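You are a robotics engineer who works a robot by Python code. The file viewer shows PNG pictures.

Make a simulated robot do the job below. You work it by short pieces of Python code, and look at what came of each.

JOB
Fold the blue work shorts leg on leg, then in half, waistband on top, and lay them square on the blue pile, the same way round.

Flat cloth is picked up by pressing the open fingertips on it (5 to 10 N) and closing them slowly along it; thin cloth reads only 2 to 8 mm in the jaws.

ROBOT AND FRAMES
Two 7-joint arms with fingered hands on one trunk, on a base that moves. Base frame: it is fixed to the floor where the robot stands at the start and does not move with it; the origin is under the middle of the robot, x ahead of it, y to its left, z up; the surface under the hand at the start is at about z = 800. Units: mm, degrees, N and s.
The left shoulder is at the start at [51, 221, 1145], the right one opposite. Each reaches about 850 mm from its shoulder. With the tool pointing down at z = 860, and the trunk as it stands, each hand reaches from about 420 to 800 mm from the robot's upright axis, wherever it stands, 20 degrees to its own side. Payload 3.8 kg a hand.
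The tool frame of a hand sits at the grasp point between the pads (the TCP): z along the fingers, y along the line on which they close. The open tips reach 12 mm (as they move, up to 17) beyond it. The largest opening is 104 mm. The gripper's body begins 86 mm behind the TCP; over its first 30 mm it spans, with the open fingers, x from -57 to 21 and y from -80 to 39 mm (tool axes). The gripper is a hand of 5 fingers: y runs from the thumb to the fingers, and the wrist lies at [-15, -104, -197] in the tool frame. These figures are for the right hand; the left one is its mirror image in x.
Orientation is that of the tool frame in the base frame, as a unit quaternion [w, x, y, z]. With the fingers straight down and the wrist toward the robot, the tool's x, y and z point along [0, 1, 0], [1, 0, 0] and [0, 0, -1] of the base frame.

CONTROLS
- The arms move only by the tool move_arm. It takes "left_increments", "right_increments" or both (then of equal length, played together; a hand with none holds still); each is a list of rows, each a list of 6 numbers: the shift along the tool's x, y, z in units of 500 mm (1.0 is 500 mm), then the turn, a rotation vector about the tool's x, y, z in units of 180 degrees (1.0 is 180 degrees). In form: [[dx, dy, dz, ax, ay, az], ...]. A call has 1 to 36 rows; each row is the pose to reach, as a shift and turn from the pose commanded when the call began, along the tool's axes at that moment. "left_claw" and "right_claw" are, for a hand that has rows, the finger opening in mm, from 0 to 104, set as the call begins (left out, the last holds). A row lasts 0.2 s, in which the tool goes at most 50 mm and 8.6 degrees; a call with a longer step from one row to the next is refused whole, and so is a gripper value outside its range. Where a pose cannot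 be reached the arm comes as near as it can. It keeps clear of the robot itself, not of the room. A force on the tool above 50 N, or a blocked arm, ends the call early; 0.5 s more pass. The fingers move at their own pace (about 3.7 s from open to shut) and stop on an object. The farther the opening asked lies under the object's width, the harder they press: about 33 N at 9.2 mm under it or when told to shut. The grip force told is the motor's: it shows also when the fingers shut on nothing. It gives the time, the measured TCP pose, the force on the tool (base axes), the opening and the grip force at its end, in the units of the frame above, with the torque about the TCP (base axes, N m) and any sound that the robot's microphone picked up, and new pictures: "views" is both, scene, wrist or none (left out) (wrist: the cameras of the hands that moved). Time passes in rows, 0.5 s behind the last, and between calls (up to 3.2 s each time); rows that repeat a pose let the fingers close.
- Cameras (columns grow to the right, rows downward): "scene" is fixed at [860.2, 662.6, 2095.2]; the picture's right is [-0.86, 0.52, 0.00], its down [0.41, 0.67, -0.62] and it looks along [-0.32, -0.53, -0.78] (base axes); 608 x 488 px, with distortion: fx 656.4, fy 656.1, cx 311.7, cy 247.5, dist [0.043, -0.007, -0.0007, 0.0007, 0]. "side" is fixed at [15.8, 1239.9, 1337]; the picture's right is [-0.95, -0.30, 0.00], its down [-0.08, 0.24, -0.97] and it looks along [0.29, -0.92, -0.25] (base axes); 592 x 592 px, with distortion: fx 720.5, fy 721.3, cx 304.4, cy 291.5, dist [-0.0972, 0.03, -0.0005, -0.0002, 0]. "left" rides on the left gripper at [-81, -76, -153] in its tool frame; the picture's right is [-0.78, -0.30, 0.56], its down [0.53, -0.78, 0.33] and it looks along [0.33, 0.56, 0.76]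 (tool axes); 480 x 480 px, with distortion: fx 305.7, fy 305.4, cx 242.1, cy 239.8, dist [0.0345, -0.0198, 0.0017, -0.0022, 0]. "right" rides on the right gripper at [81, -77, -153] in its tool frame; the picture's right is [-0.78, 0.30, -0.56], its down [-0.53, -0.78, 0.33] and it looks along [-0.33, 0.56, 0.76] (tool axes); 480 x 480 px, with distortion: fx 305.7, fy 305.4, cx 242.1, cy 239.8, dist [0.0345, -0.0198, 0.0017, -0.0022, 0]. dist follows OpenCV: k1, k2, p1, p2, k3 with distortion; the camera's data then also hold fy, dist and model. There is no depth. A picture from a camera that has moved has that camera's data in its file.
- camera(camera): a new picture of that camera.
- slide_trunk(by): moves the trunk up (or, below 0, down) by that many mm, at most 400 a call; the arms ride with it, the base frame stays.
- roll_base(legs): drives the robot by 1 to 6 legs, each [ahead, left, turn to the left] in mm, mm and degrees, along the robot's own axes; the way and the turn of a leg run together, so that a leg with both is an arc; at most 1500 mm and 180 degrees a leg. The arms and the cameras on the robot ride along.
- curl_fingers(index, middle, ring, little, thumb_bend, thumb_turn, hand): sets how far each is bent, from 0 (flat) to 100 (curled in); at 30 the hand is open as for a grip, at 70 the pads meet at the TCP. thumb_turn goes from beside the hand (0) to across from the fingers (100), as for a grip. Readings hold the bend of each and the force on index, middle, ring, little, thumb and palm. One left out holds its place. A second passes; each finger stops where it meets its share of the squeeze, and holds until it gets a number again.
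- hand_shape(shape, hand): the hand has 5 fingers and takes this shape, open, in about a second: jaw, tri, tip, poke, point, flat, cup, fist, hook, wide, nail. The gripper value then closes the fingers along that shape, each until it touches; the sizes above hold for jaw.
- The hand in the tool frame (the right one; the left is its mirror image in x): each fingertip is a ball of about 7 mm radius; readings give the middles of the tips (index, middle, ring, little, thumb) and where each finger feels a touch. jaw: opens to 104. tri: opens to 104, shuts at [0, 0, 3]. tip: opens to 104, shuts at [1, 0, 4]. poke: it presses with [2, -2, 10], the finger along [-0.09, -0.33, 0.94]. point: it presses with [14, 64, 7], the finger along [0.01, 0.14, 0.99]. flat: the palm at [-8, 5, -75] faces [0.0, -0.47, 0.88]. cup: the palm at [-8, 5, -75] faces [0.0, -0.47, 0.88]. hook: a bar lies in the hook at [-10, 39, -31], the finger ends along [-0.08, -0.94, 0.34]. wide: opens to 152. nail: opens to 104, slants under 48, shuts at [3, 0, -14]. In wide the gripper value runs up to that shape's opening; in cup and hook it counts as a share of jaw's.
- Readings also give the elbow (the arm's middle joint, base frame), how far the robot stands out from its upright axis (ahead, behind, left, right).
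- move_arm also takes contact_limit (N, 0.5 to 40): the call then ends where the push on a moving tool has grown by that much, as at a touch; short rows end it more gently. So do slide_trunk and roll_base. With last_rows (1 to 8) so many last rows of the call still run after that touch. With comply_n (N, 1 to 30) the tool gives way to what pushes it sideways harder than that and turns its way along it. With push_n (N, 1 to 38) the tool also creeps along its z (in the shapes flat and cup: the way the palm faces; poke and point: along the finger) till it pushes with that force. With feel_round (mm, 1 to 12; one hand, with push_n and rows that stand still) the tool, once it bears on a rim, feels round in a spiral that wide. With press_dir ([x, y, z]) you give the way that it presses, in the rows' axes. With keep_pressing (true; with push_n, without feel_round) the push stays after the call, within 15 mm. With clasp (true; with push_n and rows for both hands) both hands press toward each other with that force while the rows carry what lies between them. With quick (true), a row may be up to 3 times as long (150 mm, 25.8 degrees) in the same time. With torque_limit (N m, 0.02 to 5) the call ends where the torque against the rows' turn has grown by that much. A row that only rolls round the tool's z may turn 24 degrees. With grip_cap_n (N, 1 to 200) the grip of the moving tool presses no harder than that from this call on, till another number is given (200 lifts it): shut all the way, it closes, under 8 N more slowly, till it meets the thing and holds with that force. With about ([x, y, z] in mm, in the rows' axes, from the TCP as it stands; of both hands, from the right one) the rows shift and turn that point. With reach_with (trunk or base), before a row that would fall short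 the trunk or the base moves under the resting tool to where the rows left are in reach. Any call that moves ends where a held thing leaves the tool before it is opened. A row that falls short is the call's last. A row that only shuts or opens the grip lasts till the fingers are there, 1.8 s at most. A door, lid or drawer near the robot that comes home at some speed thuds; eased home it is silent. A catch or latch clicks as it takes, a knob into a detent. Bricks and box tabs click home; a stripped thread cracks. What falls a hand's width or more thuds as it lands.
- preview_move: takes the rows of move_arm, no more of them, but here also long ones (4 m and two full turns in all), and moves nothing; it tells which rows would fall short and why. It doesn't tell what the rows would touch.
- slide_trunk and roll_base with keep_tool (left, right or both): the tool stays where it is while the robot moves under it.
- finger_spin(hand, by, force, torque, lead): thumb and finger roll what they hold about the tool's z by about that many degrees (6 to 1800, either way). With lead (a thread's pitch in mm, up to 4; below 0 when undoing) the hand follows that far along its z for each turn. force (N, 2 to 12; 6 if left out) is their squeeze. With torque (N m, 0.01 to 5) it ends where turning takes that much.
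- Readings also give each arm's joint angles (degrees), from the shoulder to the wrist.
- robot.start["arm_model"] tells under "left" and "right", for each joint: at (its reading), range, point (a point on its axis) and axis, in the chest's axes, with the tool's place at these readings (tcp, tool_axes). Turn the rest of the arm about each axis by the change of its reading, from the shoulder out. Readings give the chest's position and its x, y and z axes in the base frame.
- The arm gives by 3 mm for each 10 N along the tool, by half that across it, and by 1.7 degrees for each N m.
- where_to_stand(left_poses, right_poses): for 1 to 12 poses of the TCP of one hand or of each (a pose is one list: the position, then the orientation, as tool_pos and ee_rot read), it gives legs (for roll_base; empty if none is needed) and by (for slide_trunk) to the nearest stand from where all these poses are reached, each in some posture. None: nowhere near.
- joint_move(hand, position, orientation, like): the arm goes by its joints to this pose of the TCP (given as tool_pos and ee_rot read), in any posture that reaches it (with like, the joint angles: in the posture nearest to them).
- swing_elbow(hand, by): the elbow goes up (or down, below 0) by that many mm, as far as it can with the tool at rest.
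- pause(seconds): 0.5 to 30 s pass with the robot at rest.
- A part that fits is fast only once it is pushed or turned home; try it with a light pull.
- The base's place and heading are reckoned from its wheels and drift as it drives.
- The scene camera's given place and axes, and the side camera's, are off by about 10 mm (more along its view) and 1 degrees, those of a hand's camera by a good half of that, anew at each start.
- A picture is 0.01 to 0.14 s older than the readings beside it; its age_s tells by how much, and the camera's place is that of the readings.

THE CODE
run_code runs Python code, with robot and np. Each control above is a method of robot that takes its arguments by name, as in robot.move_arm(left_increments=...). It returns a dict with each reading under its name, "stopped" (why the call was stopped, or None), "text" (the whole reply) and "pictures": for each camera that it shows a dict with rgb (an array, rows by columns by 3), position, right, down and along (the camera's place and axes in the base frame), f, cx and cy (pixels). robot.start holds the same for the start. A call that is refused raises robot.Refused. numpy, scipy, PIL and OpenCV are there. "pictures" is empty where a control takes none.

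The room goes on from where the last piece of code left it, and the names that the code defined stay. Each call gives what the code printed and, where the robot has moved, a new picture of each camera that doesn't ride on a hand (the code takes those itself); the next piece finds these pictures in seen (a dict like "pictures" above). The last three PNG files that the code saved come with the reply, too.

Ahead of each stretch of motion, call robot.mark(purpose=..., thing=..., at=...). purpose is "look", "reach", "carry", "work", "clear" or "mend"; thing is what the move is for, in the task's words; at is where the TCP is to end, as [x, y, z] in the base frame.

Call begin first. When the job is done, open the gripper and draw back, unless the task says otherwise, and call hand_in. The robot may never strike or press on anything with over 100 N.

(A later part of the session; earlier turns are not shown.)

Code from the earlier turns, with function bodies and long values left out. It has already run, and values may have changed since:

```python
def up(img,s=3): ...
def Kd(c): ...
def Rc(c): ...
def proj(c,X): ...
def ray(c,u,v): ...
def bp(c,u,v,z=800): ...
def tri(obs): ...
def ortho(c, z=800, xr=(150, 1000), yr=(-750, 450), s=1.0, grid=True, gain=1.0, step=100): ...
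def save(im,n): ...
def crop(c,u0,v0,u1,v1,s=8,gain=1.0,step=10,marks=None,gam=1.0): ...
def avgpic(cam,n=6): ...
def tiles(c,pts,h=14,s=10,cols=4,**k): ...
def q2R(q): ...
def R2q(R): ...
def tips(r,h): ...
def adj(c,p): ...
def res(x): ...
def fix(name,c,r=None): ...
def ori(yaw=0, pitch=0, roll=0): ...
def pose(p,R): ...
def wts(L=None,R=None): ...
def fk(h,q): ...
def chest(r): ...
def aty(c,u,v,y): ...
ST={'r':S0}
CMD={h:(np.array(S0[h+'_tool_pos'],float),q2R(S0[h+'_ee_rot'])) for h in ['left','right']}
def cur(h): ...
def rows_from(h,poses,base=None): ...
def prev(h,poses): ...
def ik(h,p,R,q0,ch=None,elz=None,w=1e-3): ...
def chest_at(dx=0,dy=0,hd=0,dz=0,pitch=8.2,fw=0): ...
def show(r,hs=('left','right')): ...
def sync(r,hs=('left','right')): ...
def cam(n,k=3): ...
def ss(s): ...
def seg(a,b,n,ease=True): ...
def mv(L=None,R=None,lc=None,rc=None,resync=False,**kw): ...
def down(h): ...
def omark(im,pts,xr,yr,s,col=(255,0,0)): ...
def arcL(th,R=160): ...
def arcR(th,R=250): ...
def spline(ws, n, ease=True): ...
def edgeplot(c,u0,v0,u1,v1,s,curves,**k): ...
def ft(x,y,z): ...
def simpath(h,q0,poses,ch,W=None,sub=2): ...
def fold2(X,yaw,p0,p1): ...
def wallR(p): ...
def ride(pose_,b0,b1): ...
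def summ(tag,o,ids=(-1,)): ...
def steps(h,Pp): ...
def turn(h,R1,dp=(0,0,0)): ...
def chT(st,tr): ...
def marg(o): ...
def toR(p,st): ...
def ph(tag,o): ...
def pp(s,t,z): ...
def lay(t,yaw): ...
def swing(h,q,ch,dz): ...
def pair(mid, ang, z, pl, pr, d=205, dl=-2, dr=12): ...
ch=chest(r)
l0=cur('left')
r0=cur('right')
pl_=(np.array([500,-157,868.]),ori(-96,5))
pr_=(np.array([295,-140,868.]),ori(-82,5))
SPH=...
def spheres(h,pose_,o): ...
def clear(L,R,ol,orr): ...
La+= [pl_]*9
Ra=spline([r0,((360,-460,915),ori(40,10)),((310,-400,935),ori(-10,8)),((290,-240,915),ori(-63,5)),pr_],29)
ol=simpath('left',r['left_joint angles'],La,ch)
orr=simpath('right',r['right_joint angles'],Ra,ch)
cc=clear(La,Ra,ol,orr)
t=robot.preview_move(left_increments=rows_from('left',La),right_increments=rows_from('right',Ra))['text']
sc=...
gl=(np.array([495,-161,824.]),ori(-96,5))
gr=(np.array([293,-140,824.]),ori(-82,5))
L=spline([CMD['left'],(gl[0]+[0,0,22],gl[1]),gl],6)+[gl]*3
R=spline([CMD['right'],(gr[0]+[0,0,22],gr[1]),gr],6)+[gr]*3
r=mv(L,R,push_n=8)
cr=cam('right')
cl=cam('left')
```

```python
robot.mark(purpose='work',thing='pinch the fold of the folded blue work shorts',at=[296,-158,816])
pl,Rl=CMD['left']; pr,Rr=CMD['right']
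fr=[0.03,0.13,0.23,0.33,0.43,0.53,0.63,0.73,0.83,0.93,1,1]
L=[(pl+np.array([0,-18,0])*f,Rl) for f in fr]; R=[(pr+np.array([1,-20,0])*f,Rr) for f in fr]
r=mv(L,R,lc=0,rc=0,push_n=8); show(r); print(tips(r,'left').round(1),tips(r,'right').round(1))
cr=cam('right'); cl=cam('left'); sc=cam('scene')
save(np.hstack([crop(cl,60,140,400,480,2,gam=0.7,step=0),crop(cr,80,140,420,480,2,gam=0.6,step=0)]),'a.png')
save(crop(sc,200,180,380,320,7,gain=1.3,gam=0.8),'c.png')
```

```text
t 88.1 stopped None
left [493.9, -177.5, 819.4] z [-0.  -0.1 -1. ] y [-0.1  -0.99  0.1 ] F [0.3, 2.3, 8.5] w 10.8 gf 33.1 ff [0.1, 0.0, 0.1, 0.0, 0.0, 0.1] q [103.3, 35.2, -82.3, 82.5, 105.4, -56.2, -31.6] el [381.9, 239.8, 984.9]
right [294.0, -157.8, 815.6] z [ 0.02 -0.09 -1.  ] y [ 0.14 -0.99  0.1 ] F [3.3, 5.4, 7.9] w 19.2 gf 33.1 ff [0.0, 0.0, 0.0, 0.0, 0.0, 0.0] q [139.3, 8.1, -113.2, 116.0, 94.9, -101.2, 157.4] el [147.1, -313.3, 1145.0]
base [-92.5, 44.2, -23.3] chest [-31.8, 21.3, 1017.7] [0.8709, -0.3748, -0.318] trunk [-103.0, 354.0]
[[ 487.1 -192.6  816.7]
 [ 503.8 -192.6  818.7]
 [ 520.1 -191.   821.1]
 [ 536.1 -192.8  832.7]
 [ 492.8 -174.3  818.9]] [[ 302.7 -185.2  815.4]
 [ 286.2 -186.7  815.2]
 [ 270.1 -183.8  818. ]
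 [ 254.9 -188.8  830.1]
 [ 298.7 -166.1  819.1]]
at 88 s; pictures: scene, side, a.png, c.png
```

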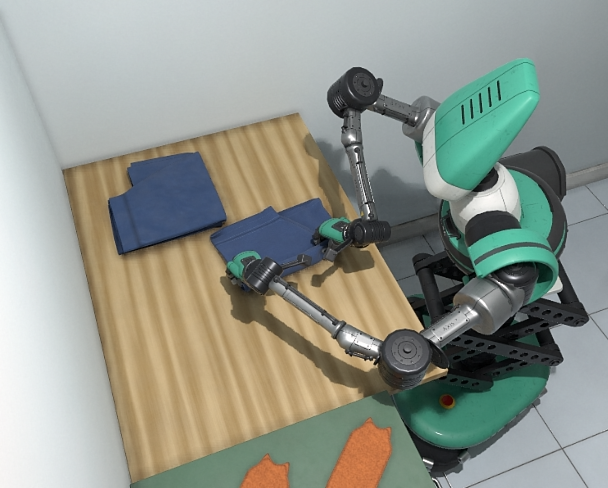

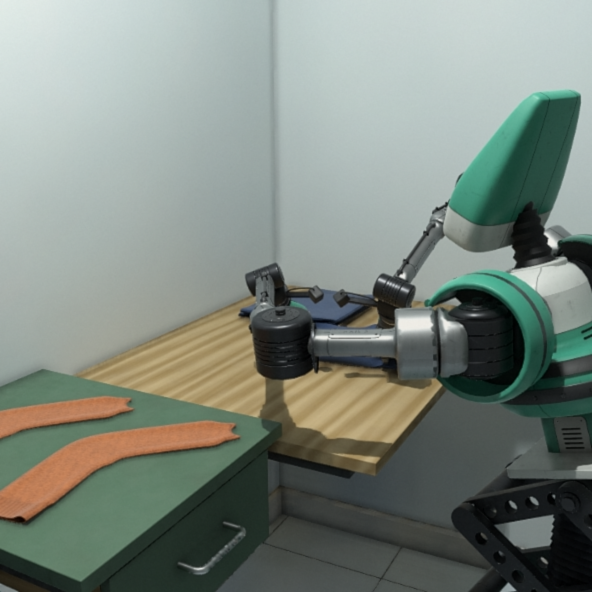

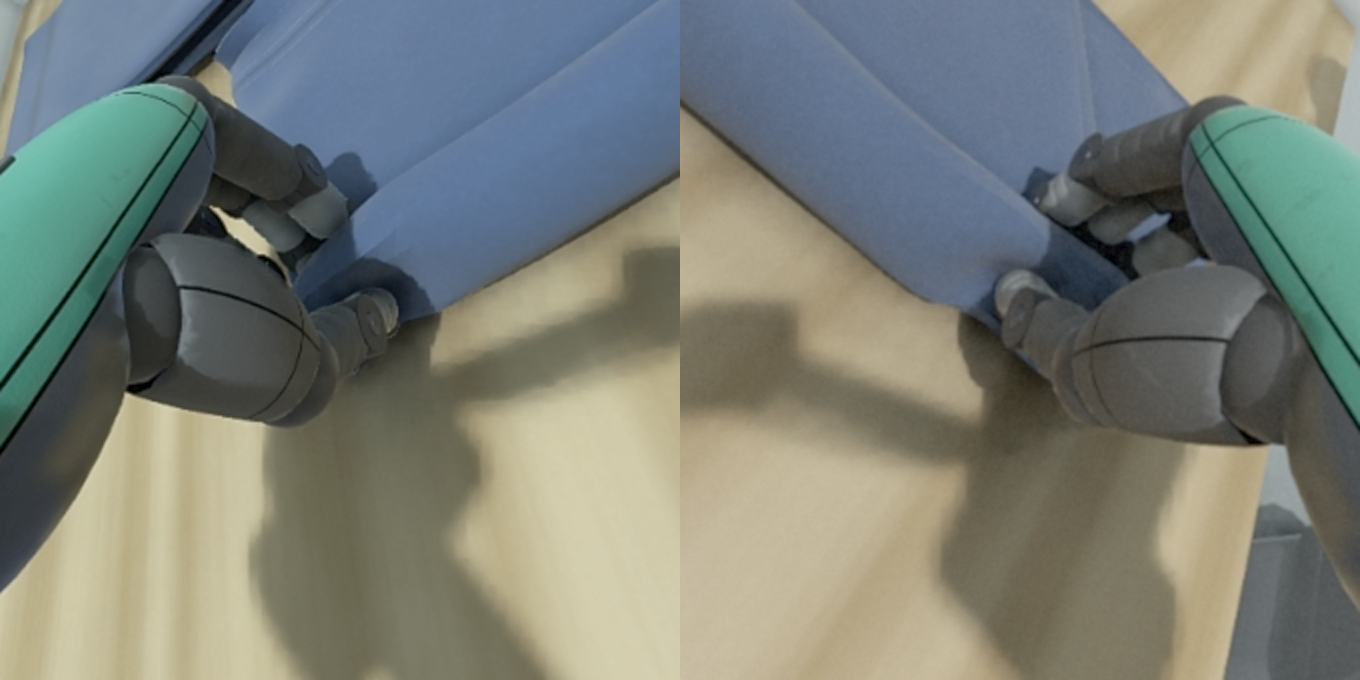

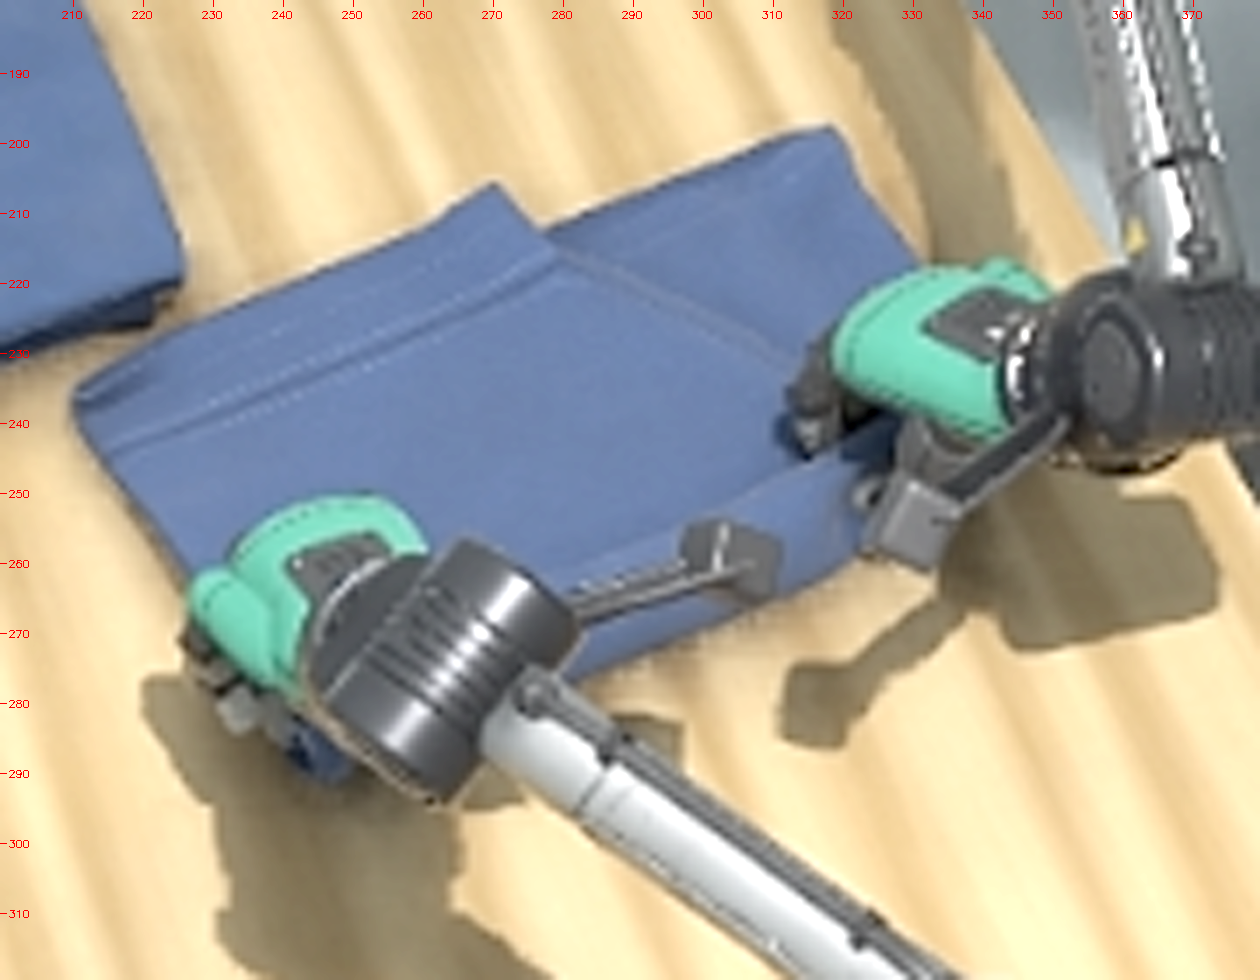

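```python
robot.mark(purpose='carry',thing='folded blue work shorts',at=[294,-200,900])
l0=CMD['left']; r0=CMD['right']
L=spline([l0,(l0[0]+[0,-2,20],l0[1]),(l0[0]+[-2,-35,85],l0[1])],7)
R=spline([r0,(r0[0]+[0,-2,21],r0[1]),(r0[0]+[-2,-35,87],r0[1])],7)
r=mv(L,R,resync=True); show(r)
cr=cam('right'); cl=cam('left'); sc=cam('scene'); sd=cam('side')
save(np.hstack([up(cl['rgb'],1.3),up(cr['rgb'],1.3)]),'a.png')
save(crop(sc,200,180,380,320,7,gain=1.3,gam=0.8),'c.png')
save(crop(sd,240,260,460,410,6,gain=1.3,gam=0.7),'b.png')
```

```text
t 90.7 stopped None
left [492.1, -213.9, 899.4] z [-0.   -0.09 -1.  ] y [-0.1  -0.99  0.09] F [-0.2, 0.1, -0.8] w 10.0 gf 33.2 ff [0.0, 0.0, 0.0, 0.0, 0.0, 0.1] q [110.8, 27.0, -79.0, 74.4, 106.9, -64.0, -27.8] el [384.2, 198.1, 1020.0]
right [292.6, -195.6, 898.6] z [ 0.01 -0.09 -1.  ] y [ 0.14 -0.99  0.09] F [0.7, 2.7, -1.1] w 18.8 gf 32.8 ff [0.1, 0.0, 0.0, 0.0, 0.1, 0.0] q [151.0, 17.5, -111.0, 117.4, 101.1, -103.9, 145.9] el [94.0, -340.9, 1189.0]
base [-92.6, 44.2, -23.3] chest [-30.6, 20.0, 1016.4] [0.87, -0.3742, -0.3211] trunk [-103.0, 354.0]
at 91 s; pictures: scene, side, a.png, c.png, b.png
```

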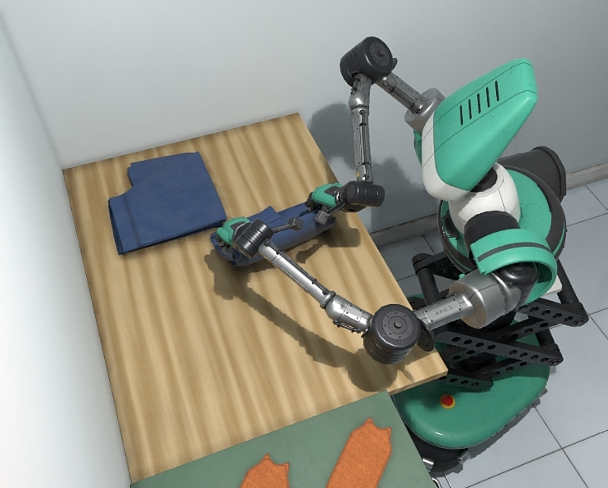

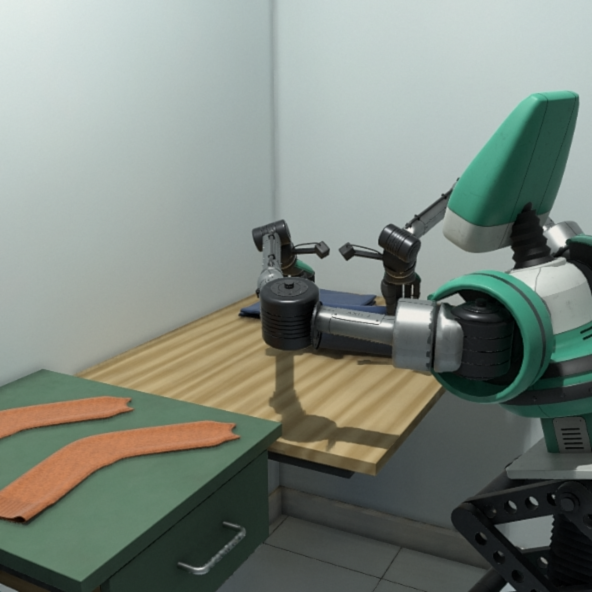

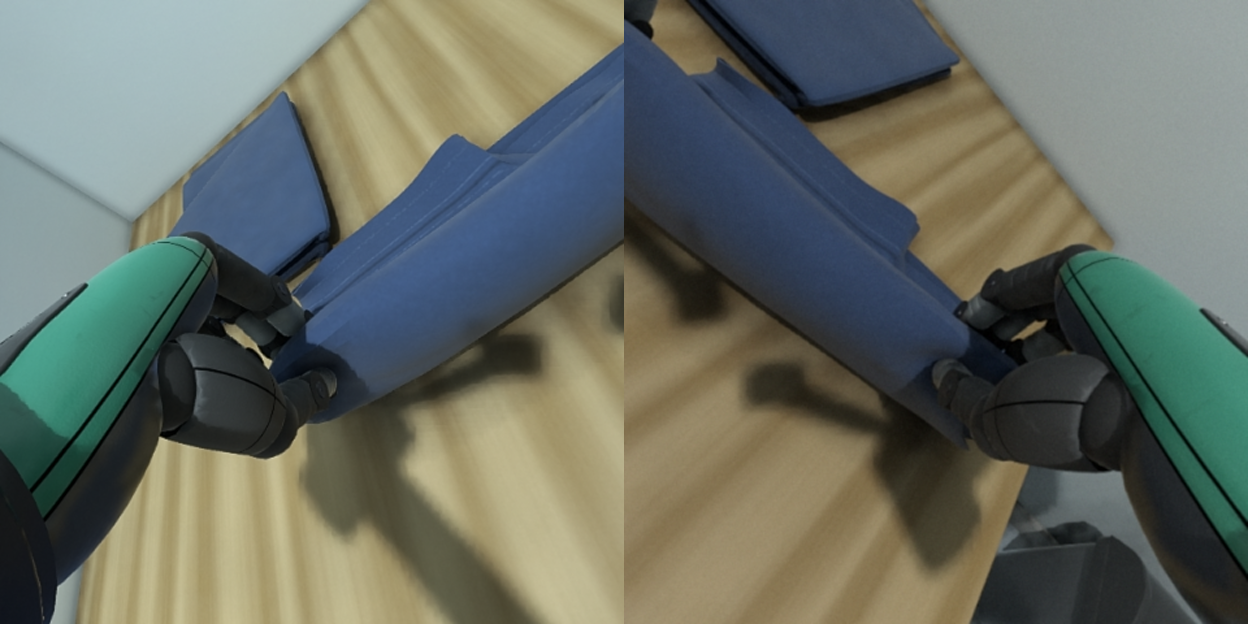

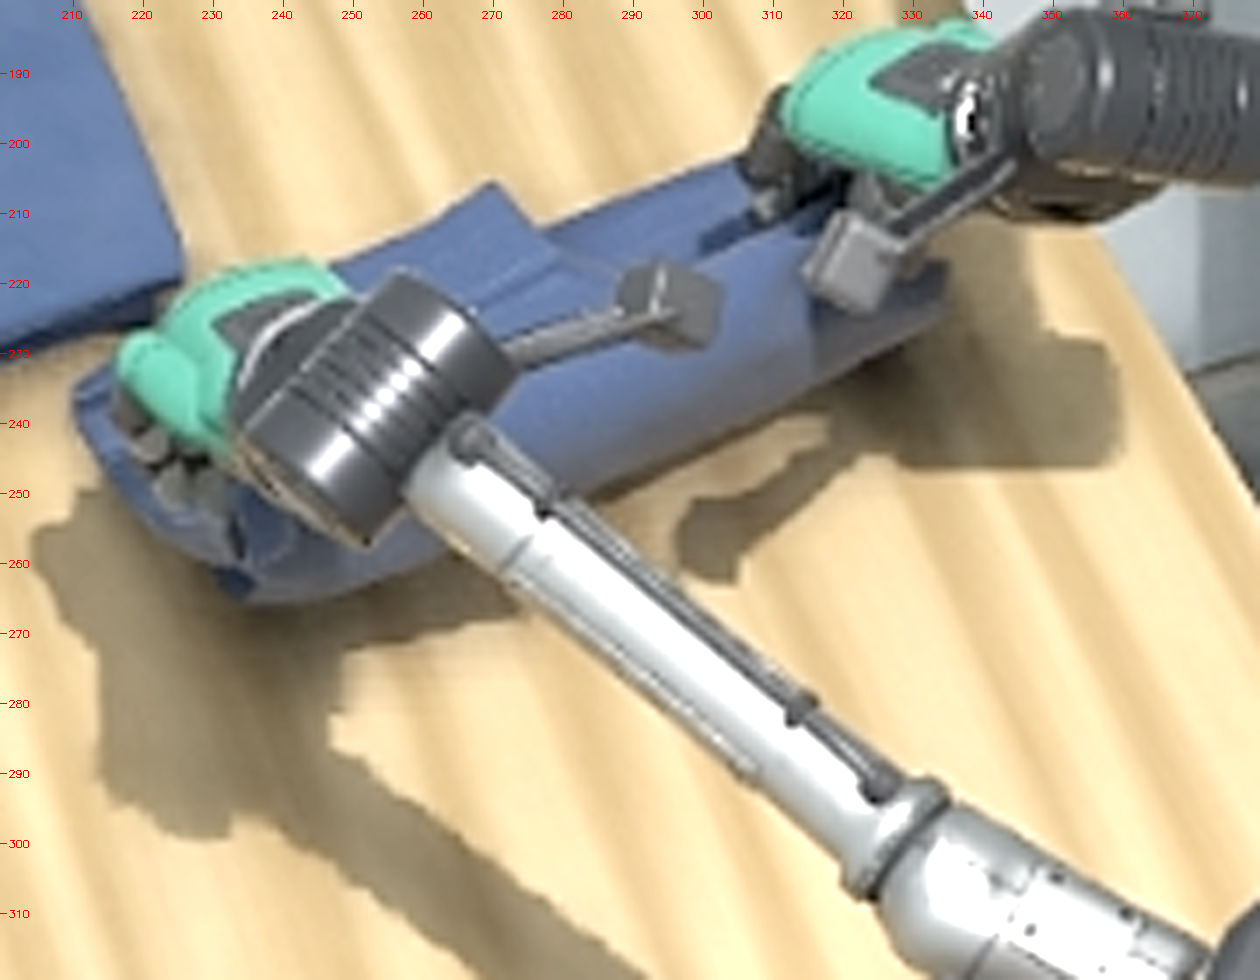

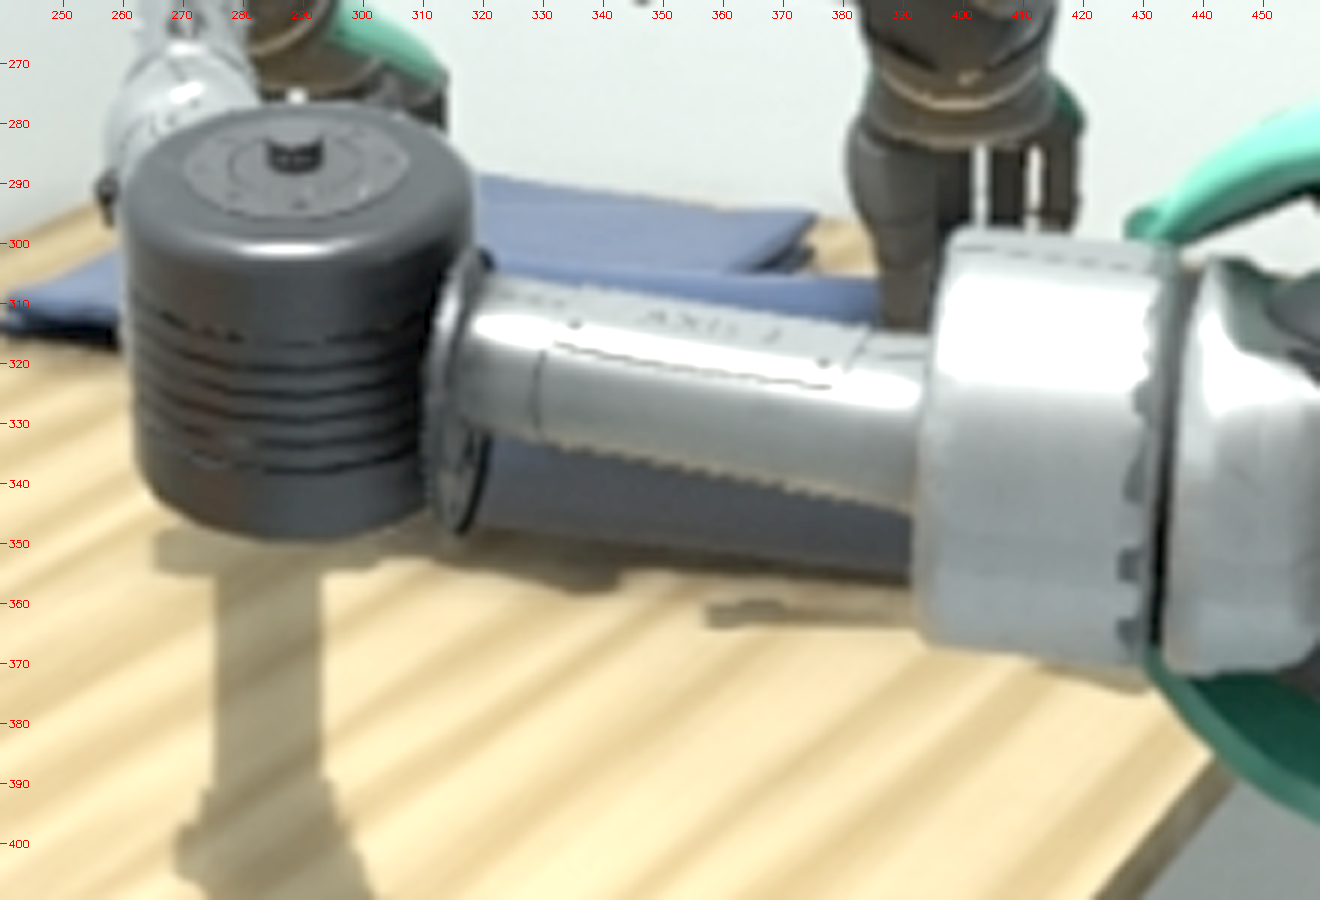

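```python
robot.mark(purpose='carry',thing='folded blue work shorts',at=[293,-196,1020])
r=robot.slide_trunk(by=120); sync(r); show(r)
cr=cam('right'); cl=cam('left'); sc=cam('scene'); sd=cam('side')
save(np.hstack([up(cl['rgb'],1.3),up(cr['rgb'],1.3)]),'a.png')
save(crop(sc,170,130,380,300,6,gain=1.3,gam=0.8),'c.png')
save(crop(sd,240,220,460,390,6,gain=1.3,gam=0.7),'b.png')
```

```text
t 93.1 stopped None
left [493.7, -214.3, 1016.1] z [-0.01 -0.09 -1.  ] y [-0.1  -0.99  0.09] F [0.1, 0.5, -1.1] w 10.0 gf 33.4 ff [0.0, 0.0, 0.1, 0.1, 0.1, 0.1] q [83.2, 10.1, -44.4, 56.2, 77.2, -80.7, -37.7] el [320.9, 142.9, 1089.0]
right [293.6, -196.3, 1015.7] z [ 0.01 -0.09 -1.  ] y [ 0.14 -0.99  0.09] F [0.8, 2.7, -1.4] w 18.8 gf 33.3 ff [0.0, 0.0, 0.0, 0.1, 0.0, 0.0] q [120.1, 20.7, -100.4, 109.6, 83.0, -115.2, 140.3] el [84.9, -353.1, 1245.0]
base [-92.5, 44.1, -23.3] chest [-76.3, 39.5, 1149.7] [0.9088, -0.3908, -0.1457] trunk [-223.0, 234.0]
at 95 s; pictures: scene, side, a.png, c.png, b.png
```

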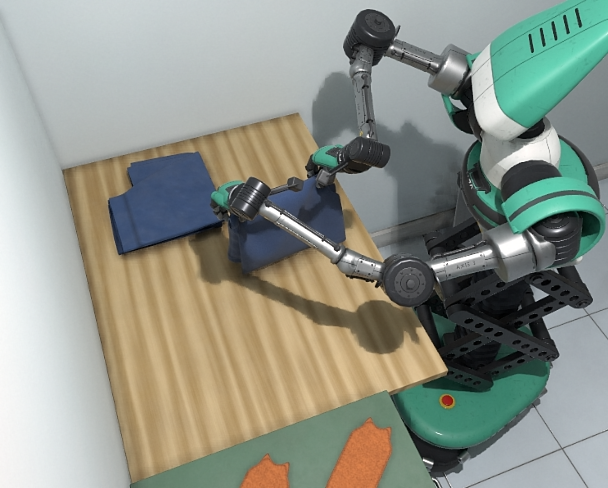

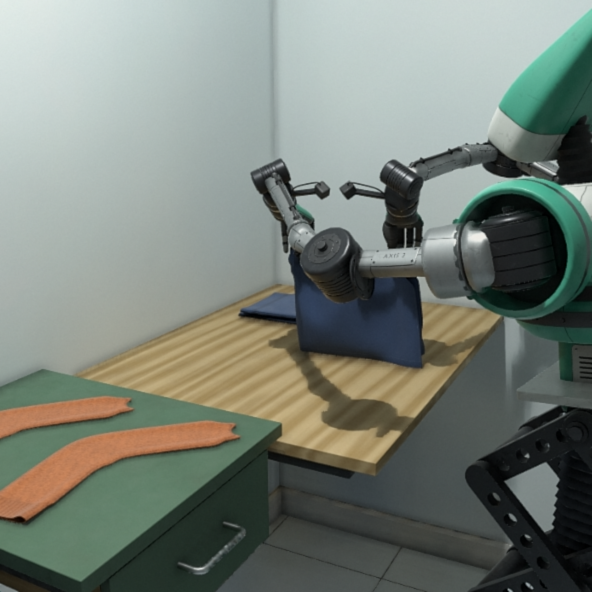

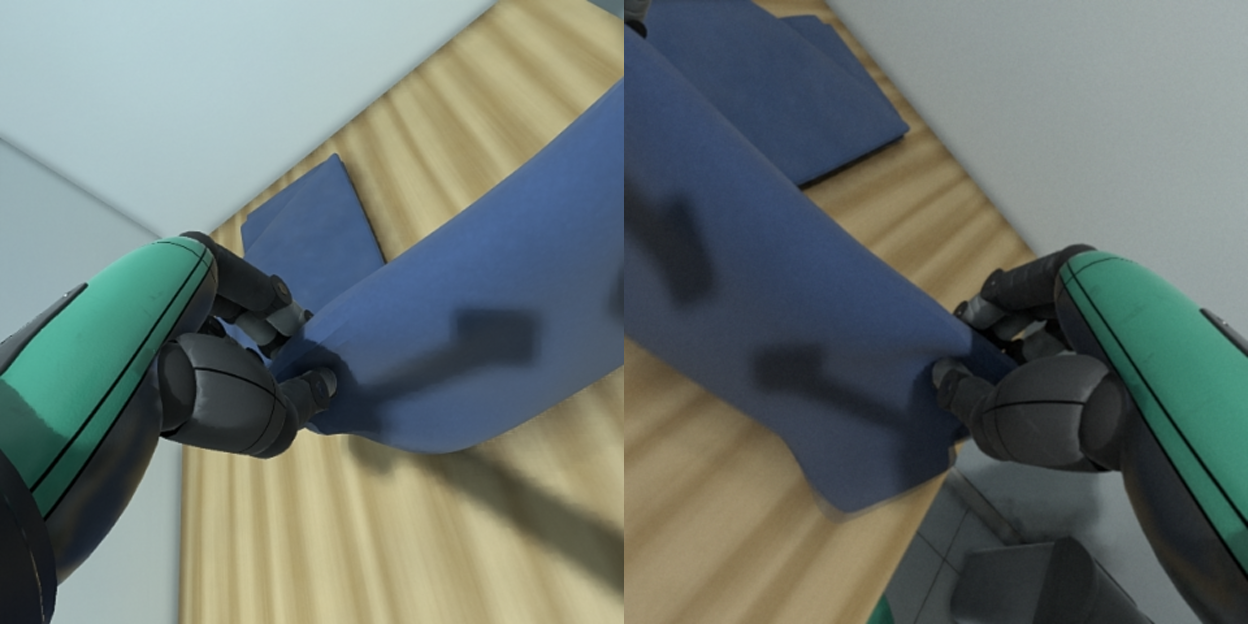

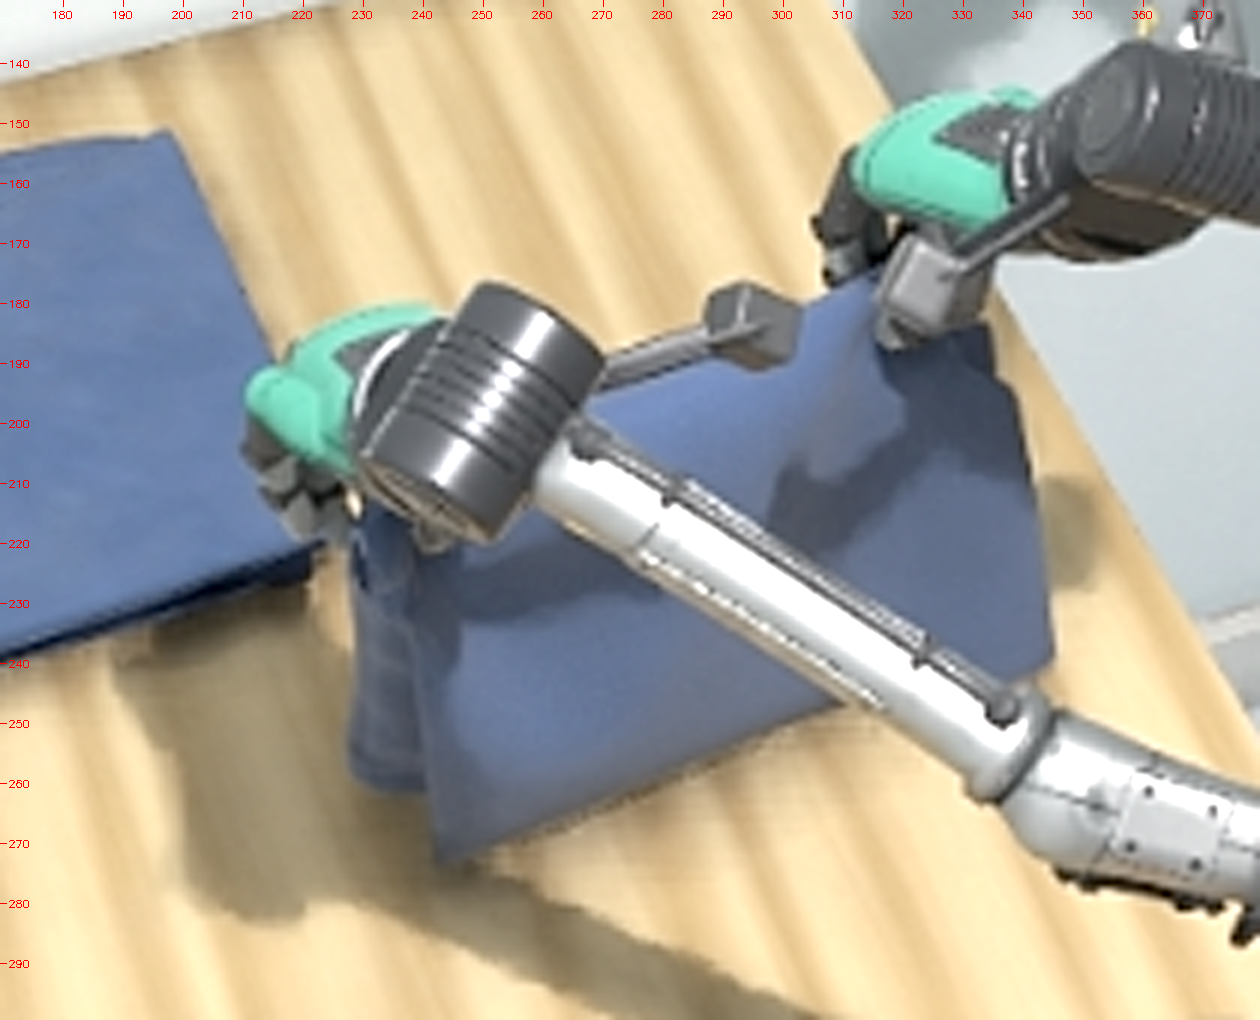

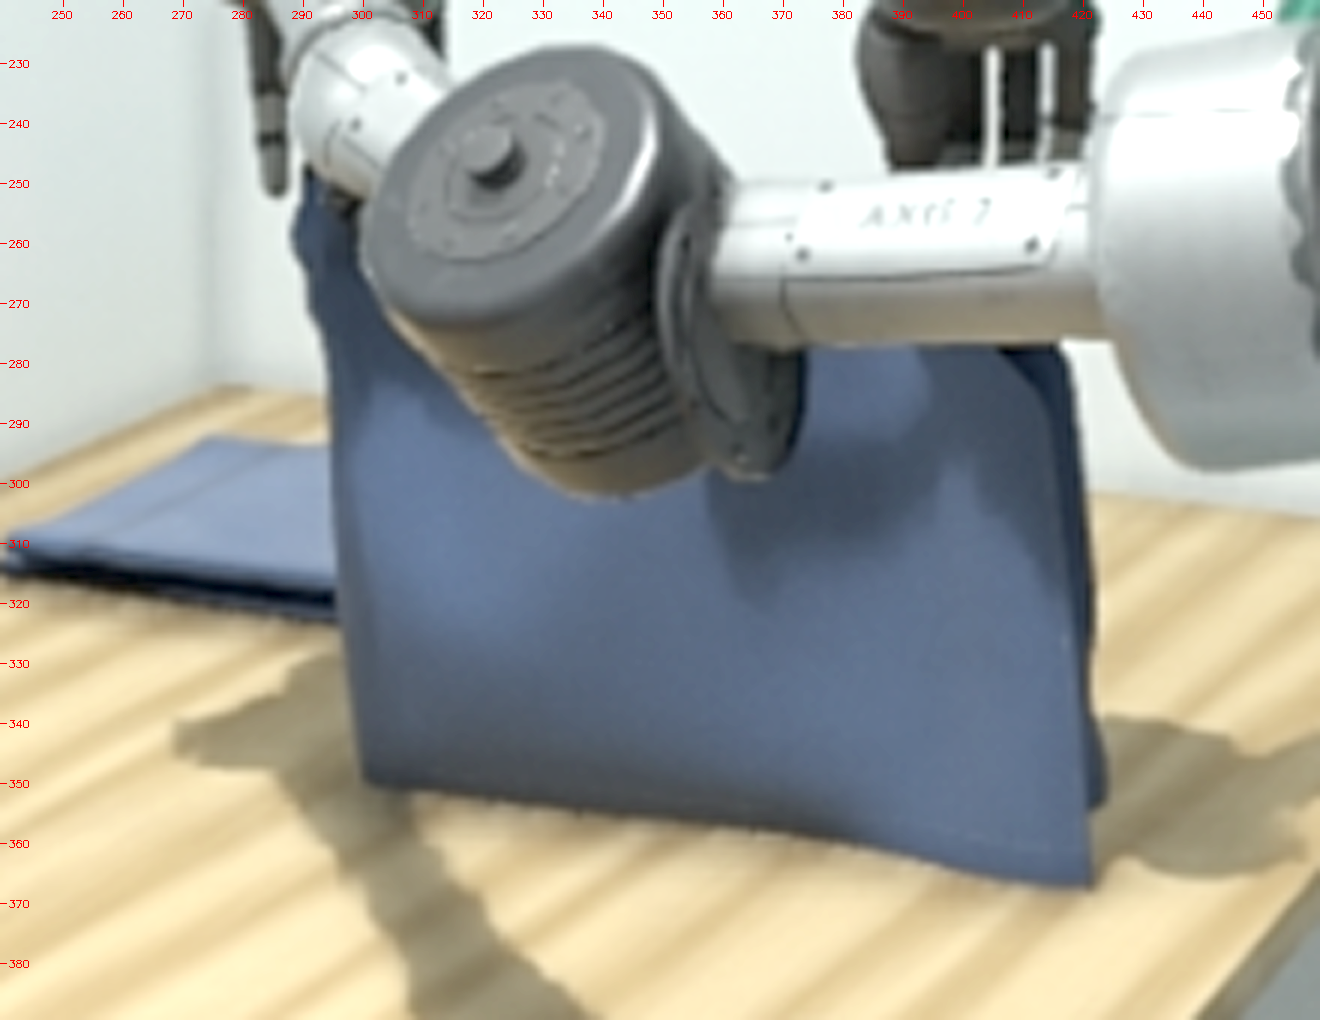

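```python
rr=ST['r']; SA=rr['robot x, y, heading']; chA=chest(rr); l0=cur('left'); r0=cur('right')
d0=np.linalg.norm(l0[0]-r0[0]); print(d0,np.degrees(np.arctan2(*(l0[0]-r0[0])[[1,0]]))-90)
m0=(l0[0]+r0[0])/2
def pairB(s,z,pt,t=-132): return pair(pp(s,t,0),-9.3,z,pt,pt,d=200,dl=-1,dr=11)
def layB(): return [pairB(238,1050,22),pairB(130,948,26),pairB(22,852,28)]
for SB in [(-40,-190,-20),(-30,-205,-17),(-35,-215,-15)]:
    chB=chT(SB,0)
    eB=pairB(225,1085,22); eA=[ride(e,SB,SA) for e in eB]; mA=(eA[0][0]+eA[1][0])/2; aA=-9.3+SA[2]-SB[2]
    W=[(l0,r0),pair(m0[:2]+[5,-15],-90,1065,8,8,d=200,dl=-1,dr=13),pair(m0[:2]+0.45*(mA[:2]-m0[:2]),(-95+aA)/2,1085,14,14,d=200,dl=-1,dr=12),tuple(eA)]
    Lc=spline([w[0] for w in W],22); Rc_=spline([w[1] for w in W],22)
    ol=simpath('left',rr['left_joint angles'],Lc,chA); orr=simpath('right',rr['right_joint angles'],Rc_,chA)
    print(SB,mA.round(0),aA); print('  ',ph('L',ol)); print('  ',ph('R',orr)); print('  ',min(clear(Lc,Rc_,ol,orr)),[int(np.linalg.norm(a[0]-b[0])) for a,b in zip(Lc,Rc_)][::3])
    q,el=swing('right',orr[-1][0],chB,-120); ws=[eB]+layB()
    Ll=spline([w[0] for w in ws],16); Rl_=spline([w[1] for w in ws],16)
    o2=simpath('right',q,Rl_,chB); o1=simpath('left',ol[-1][0],Ll,chB)
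    print('   swing',q.round(0),el.round(0),ph('R',o2),[a[2].round(0).astype(int).tolist() for a in o2[4:16:3]]); print('   ',ph('L',o1),min(clear(Ll,Rl_,o1,o2)))
```

```text
200.90836219530533 -95.14020823220868
(-40, -190, -20) [ 594. -344. 1085.] -12.600000000000001
   L err 0 m(22, 2) ez 1092 wall 780 q[93, -1, -58, 49, 17, -72, 52] el[304, 85, 1131]
   R err 0 m(1, 6) ez 1184 wall 227 q[107, 26, -91, 42, 101, -39, -9] el[83, -380, 1184]
   2 [200, 197, 181, 179, 194, 200, 201, 199]
   swing [ 84.   4.   0.  42.  25. -63. -25.] [ 199. -535. 1104.] R err 0 m(26, 2) ez 864 wall 153 q[18, 6, 9, 105, 37, -58, -32] el[-4, -474, 864] [[184, -529, 1041], [129, -518, 951], [71, -501, 900], [20, -483, 872]]
    L err 0 m(20, 2) ez 967 wall 571 q[59, 16, -77, 98, -12, -88, 84] el[317, -29, 967] 11
(-30, -205, -17) [ 564. -363. 1085.] -15.600000000000001
   L err 0 m(21, 2) ez 1091 wall 776 q[92, -2, -58, 52, 17, -73, 52] el[301, 81, 1127]
   R err 0 m(1, 6) ez 1194 wall 215 q[110, 36, -97, 56, 96, -36, 2] el[42, -413, 1194]
   6 [200, 197, 184, 184, 198, 203, 202, 199]
   swing [ 78.  17. -17.  56.  39. -65. -13.] [ 197. -584. 1075.] R err 0 m(33, 4) ez 893 wall 64 q[10, 30, -2, 111, 40, -45, -9] el[-49, -582, 893] [[174, -584, 1021], [104, -597, 952], [35, -595, 914], [-23, -587, 897]]
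    L err 0 m(20, 2) ez 965 wall 574 q[59, 15, -79, 100, -12, -88, 83] el[316, -29, 965] 11
(-35, -215, -15) [ 556. -377. 1085.] -17.6
   L err 0 m(19, 2) ez 1091 wall 766 q[93, -4, -58, 49, 18, -71, 51] el[296, 72, 1131]
   R err 0 m(1, 6) ez 1197 wall 211 q[112, 39, -99, 59, 94, -36, 6] el[30, -421, 1197]
   6 [200, 197, 185, 187, 199, 203, 202, 199]
   swing [ 78.  23. -25.  59.  45. -63.  -7.] [ 190. -611. 1078.] R err 0 m(31, 4) ez 930 wall 4 q[10, 43, -9, 112, 37, -37, 8] el[-59, -641, 930] [[165, -615, 1028], [91, -639, 972], [22, -646, 944], [-34, -644, 932]]
    L err 0 m(17, 2) ez 966 wall 565 q[59, 15, -79, 100, -12, -87, 83] el[305, -29, 966] 11
at 95 s; pictures: none, as the robot has not moved
```

```python
from scipy.interpolate import PchipInterpolator
def pairpath(keys,n,d=200):
    # keys: (x,y,z,ang,pitch,dl,dr)
    K=np.array(keys,float); dd=np.linalg.norm(np.diff(K[:,:3],axis=0),axis=1)+np.abs(np.diff(K[:,3]))*2.2+np.abs(np.diff(K[:,4]))
    t=np.r_[0,np.cumsum(dd)]/dd.sum(); f=PchipInterpolator(t,K); u=np.arange(1,n+1)/n; u=np.clip(0.4*u+0.6*ss(u),0,t[-1])
    Pp=[pair(k[:2],k[3],k[2],k[4],k[4],d=d,dl=k[5],dr=k[6]) for k in f(u)]
    return [p[0] for p in Pp],[p[1] for p in Pp]
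SB=(-35,-195,-19); chB=chT(SB,0)
eB=pairB(222,1085,22); eA=[ride(e,SB,SA) for e in eB]; mA=(eA[0][0]+eA[1][0])/2; aA=-9.3+SA[2]-SB[2]
keys=[(*m0,-95.1,5,-1,13),(m0[0]+4,m0[1]-12,1068,-91,8,-1,13),(*(m0[:2]+0.45*(mA[:2]-m0[:2])),1086,(-95+aA)/2,14,-1,12),(*mA,aA,22,-1,11)]
Lc,Rc_=pairpath(keys,22)
ol=simpath('left',rr['left_joint angles'],Lc,chA); orr=simpath('right',rr['right_joint angles'],Rc_,chA)
print(mA.round(0),ph('L',ol)); print(ph('R',orr),min(clear(Lc,Rc_,ol,orr)),steps('left',Lc),steps('right',Rc_))
t=robot.preview_move(left_increments=rows_from('left',Lc),right_increments=rows_from('right',Rc_))['text']; print(t[:300])
if t.startswith('every'):
    robot.mark(purpose='carry',thing='folded blue work shorts',at=[float(v) for v in eB[1][0].round(0)])
    r=mv(Lc,Rc_); show(r)
    cr=cam('right'); cl=cam('left'); sc=cam('scene'); sd=cam('side')
    save(np.hstack([up(cl['rgb'],1.3),up(cr['rgb'],1.3)]),'a.png')
    save(crop(sc,90,110,300,300,6,gain=1.3,gam=0.8),'c.png')
    save(crop(sd,200,180,420,370,6,gain=1.3,gam=0.7),'b.png')
```

```text
[ 580. -350. 1085.] L err 0 m(22, 2) ez 1093 wall 782 q[92, 0, -58, 52, 17, -73, 53] el[305, 87, 1127]
R err 0 m(1, 6) ez 1190 wall 223 q[109, 31, -95, 50, 99, -37, -3] el[63, -398, 1190] 7 (np.float64(14.9), np.float64(6.6)) (np.float64(27.5), np.float64(6.4))
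every row is in reach
left fingertips at the last pose, as now bent (base frame): [[615.0, -262.0, 1090.0], [618.0, -246.0, 1090.0], [618.0, -228.0, 1092.0], [618.0, -213.0, 1103.0], [599.0, -255.0, 1087.0]]
right fingertips at the last pose, as now bent (base frame): [[580.0, -444.0, 1095.0], [578.
t 99.7 stopped None
left [601.4, -253.6, 1087.9] z [ 0.37 -0.1  -0.93] y [ 0.89 -0.24  0.38] F [-1.0, -5.0, -1.5] w 10.0 gf 32.2 ff [0.0, 0.1, 0.0, 0.0, 0.0, 0.1] q [91.7, -0.8, -56.8, 52.0, 16.1, -73.3, 52.1] el [302.0, 86.0, 1125.9]
right [554.0, -445.4, 1087.4] z [ 0.38 -0.02 -0.93] y [ 0.92 -0.04  0.38] F [0.3, 3.8, -1.0] w 18.0 gf 32.9 ff [0.1, 0.1, 0.0, 0.1, 0.0, 0.1] q [110.9, 31.5, -98.7, 50.7, 102.4, -36.1, -3.4] el [58.0, -398.2, 1196.9]
base [-92.6, 44.2, -23.3] chest [-77.1, 40.0, 1149.1] [0.9089, -0.3909, -0.1453] trunk [-223.0, 234.0]
at 102 s; pictures: scene, side, a.png, c.png, b.png
```

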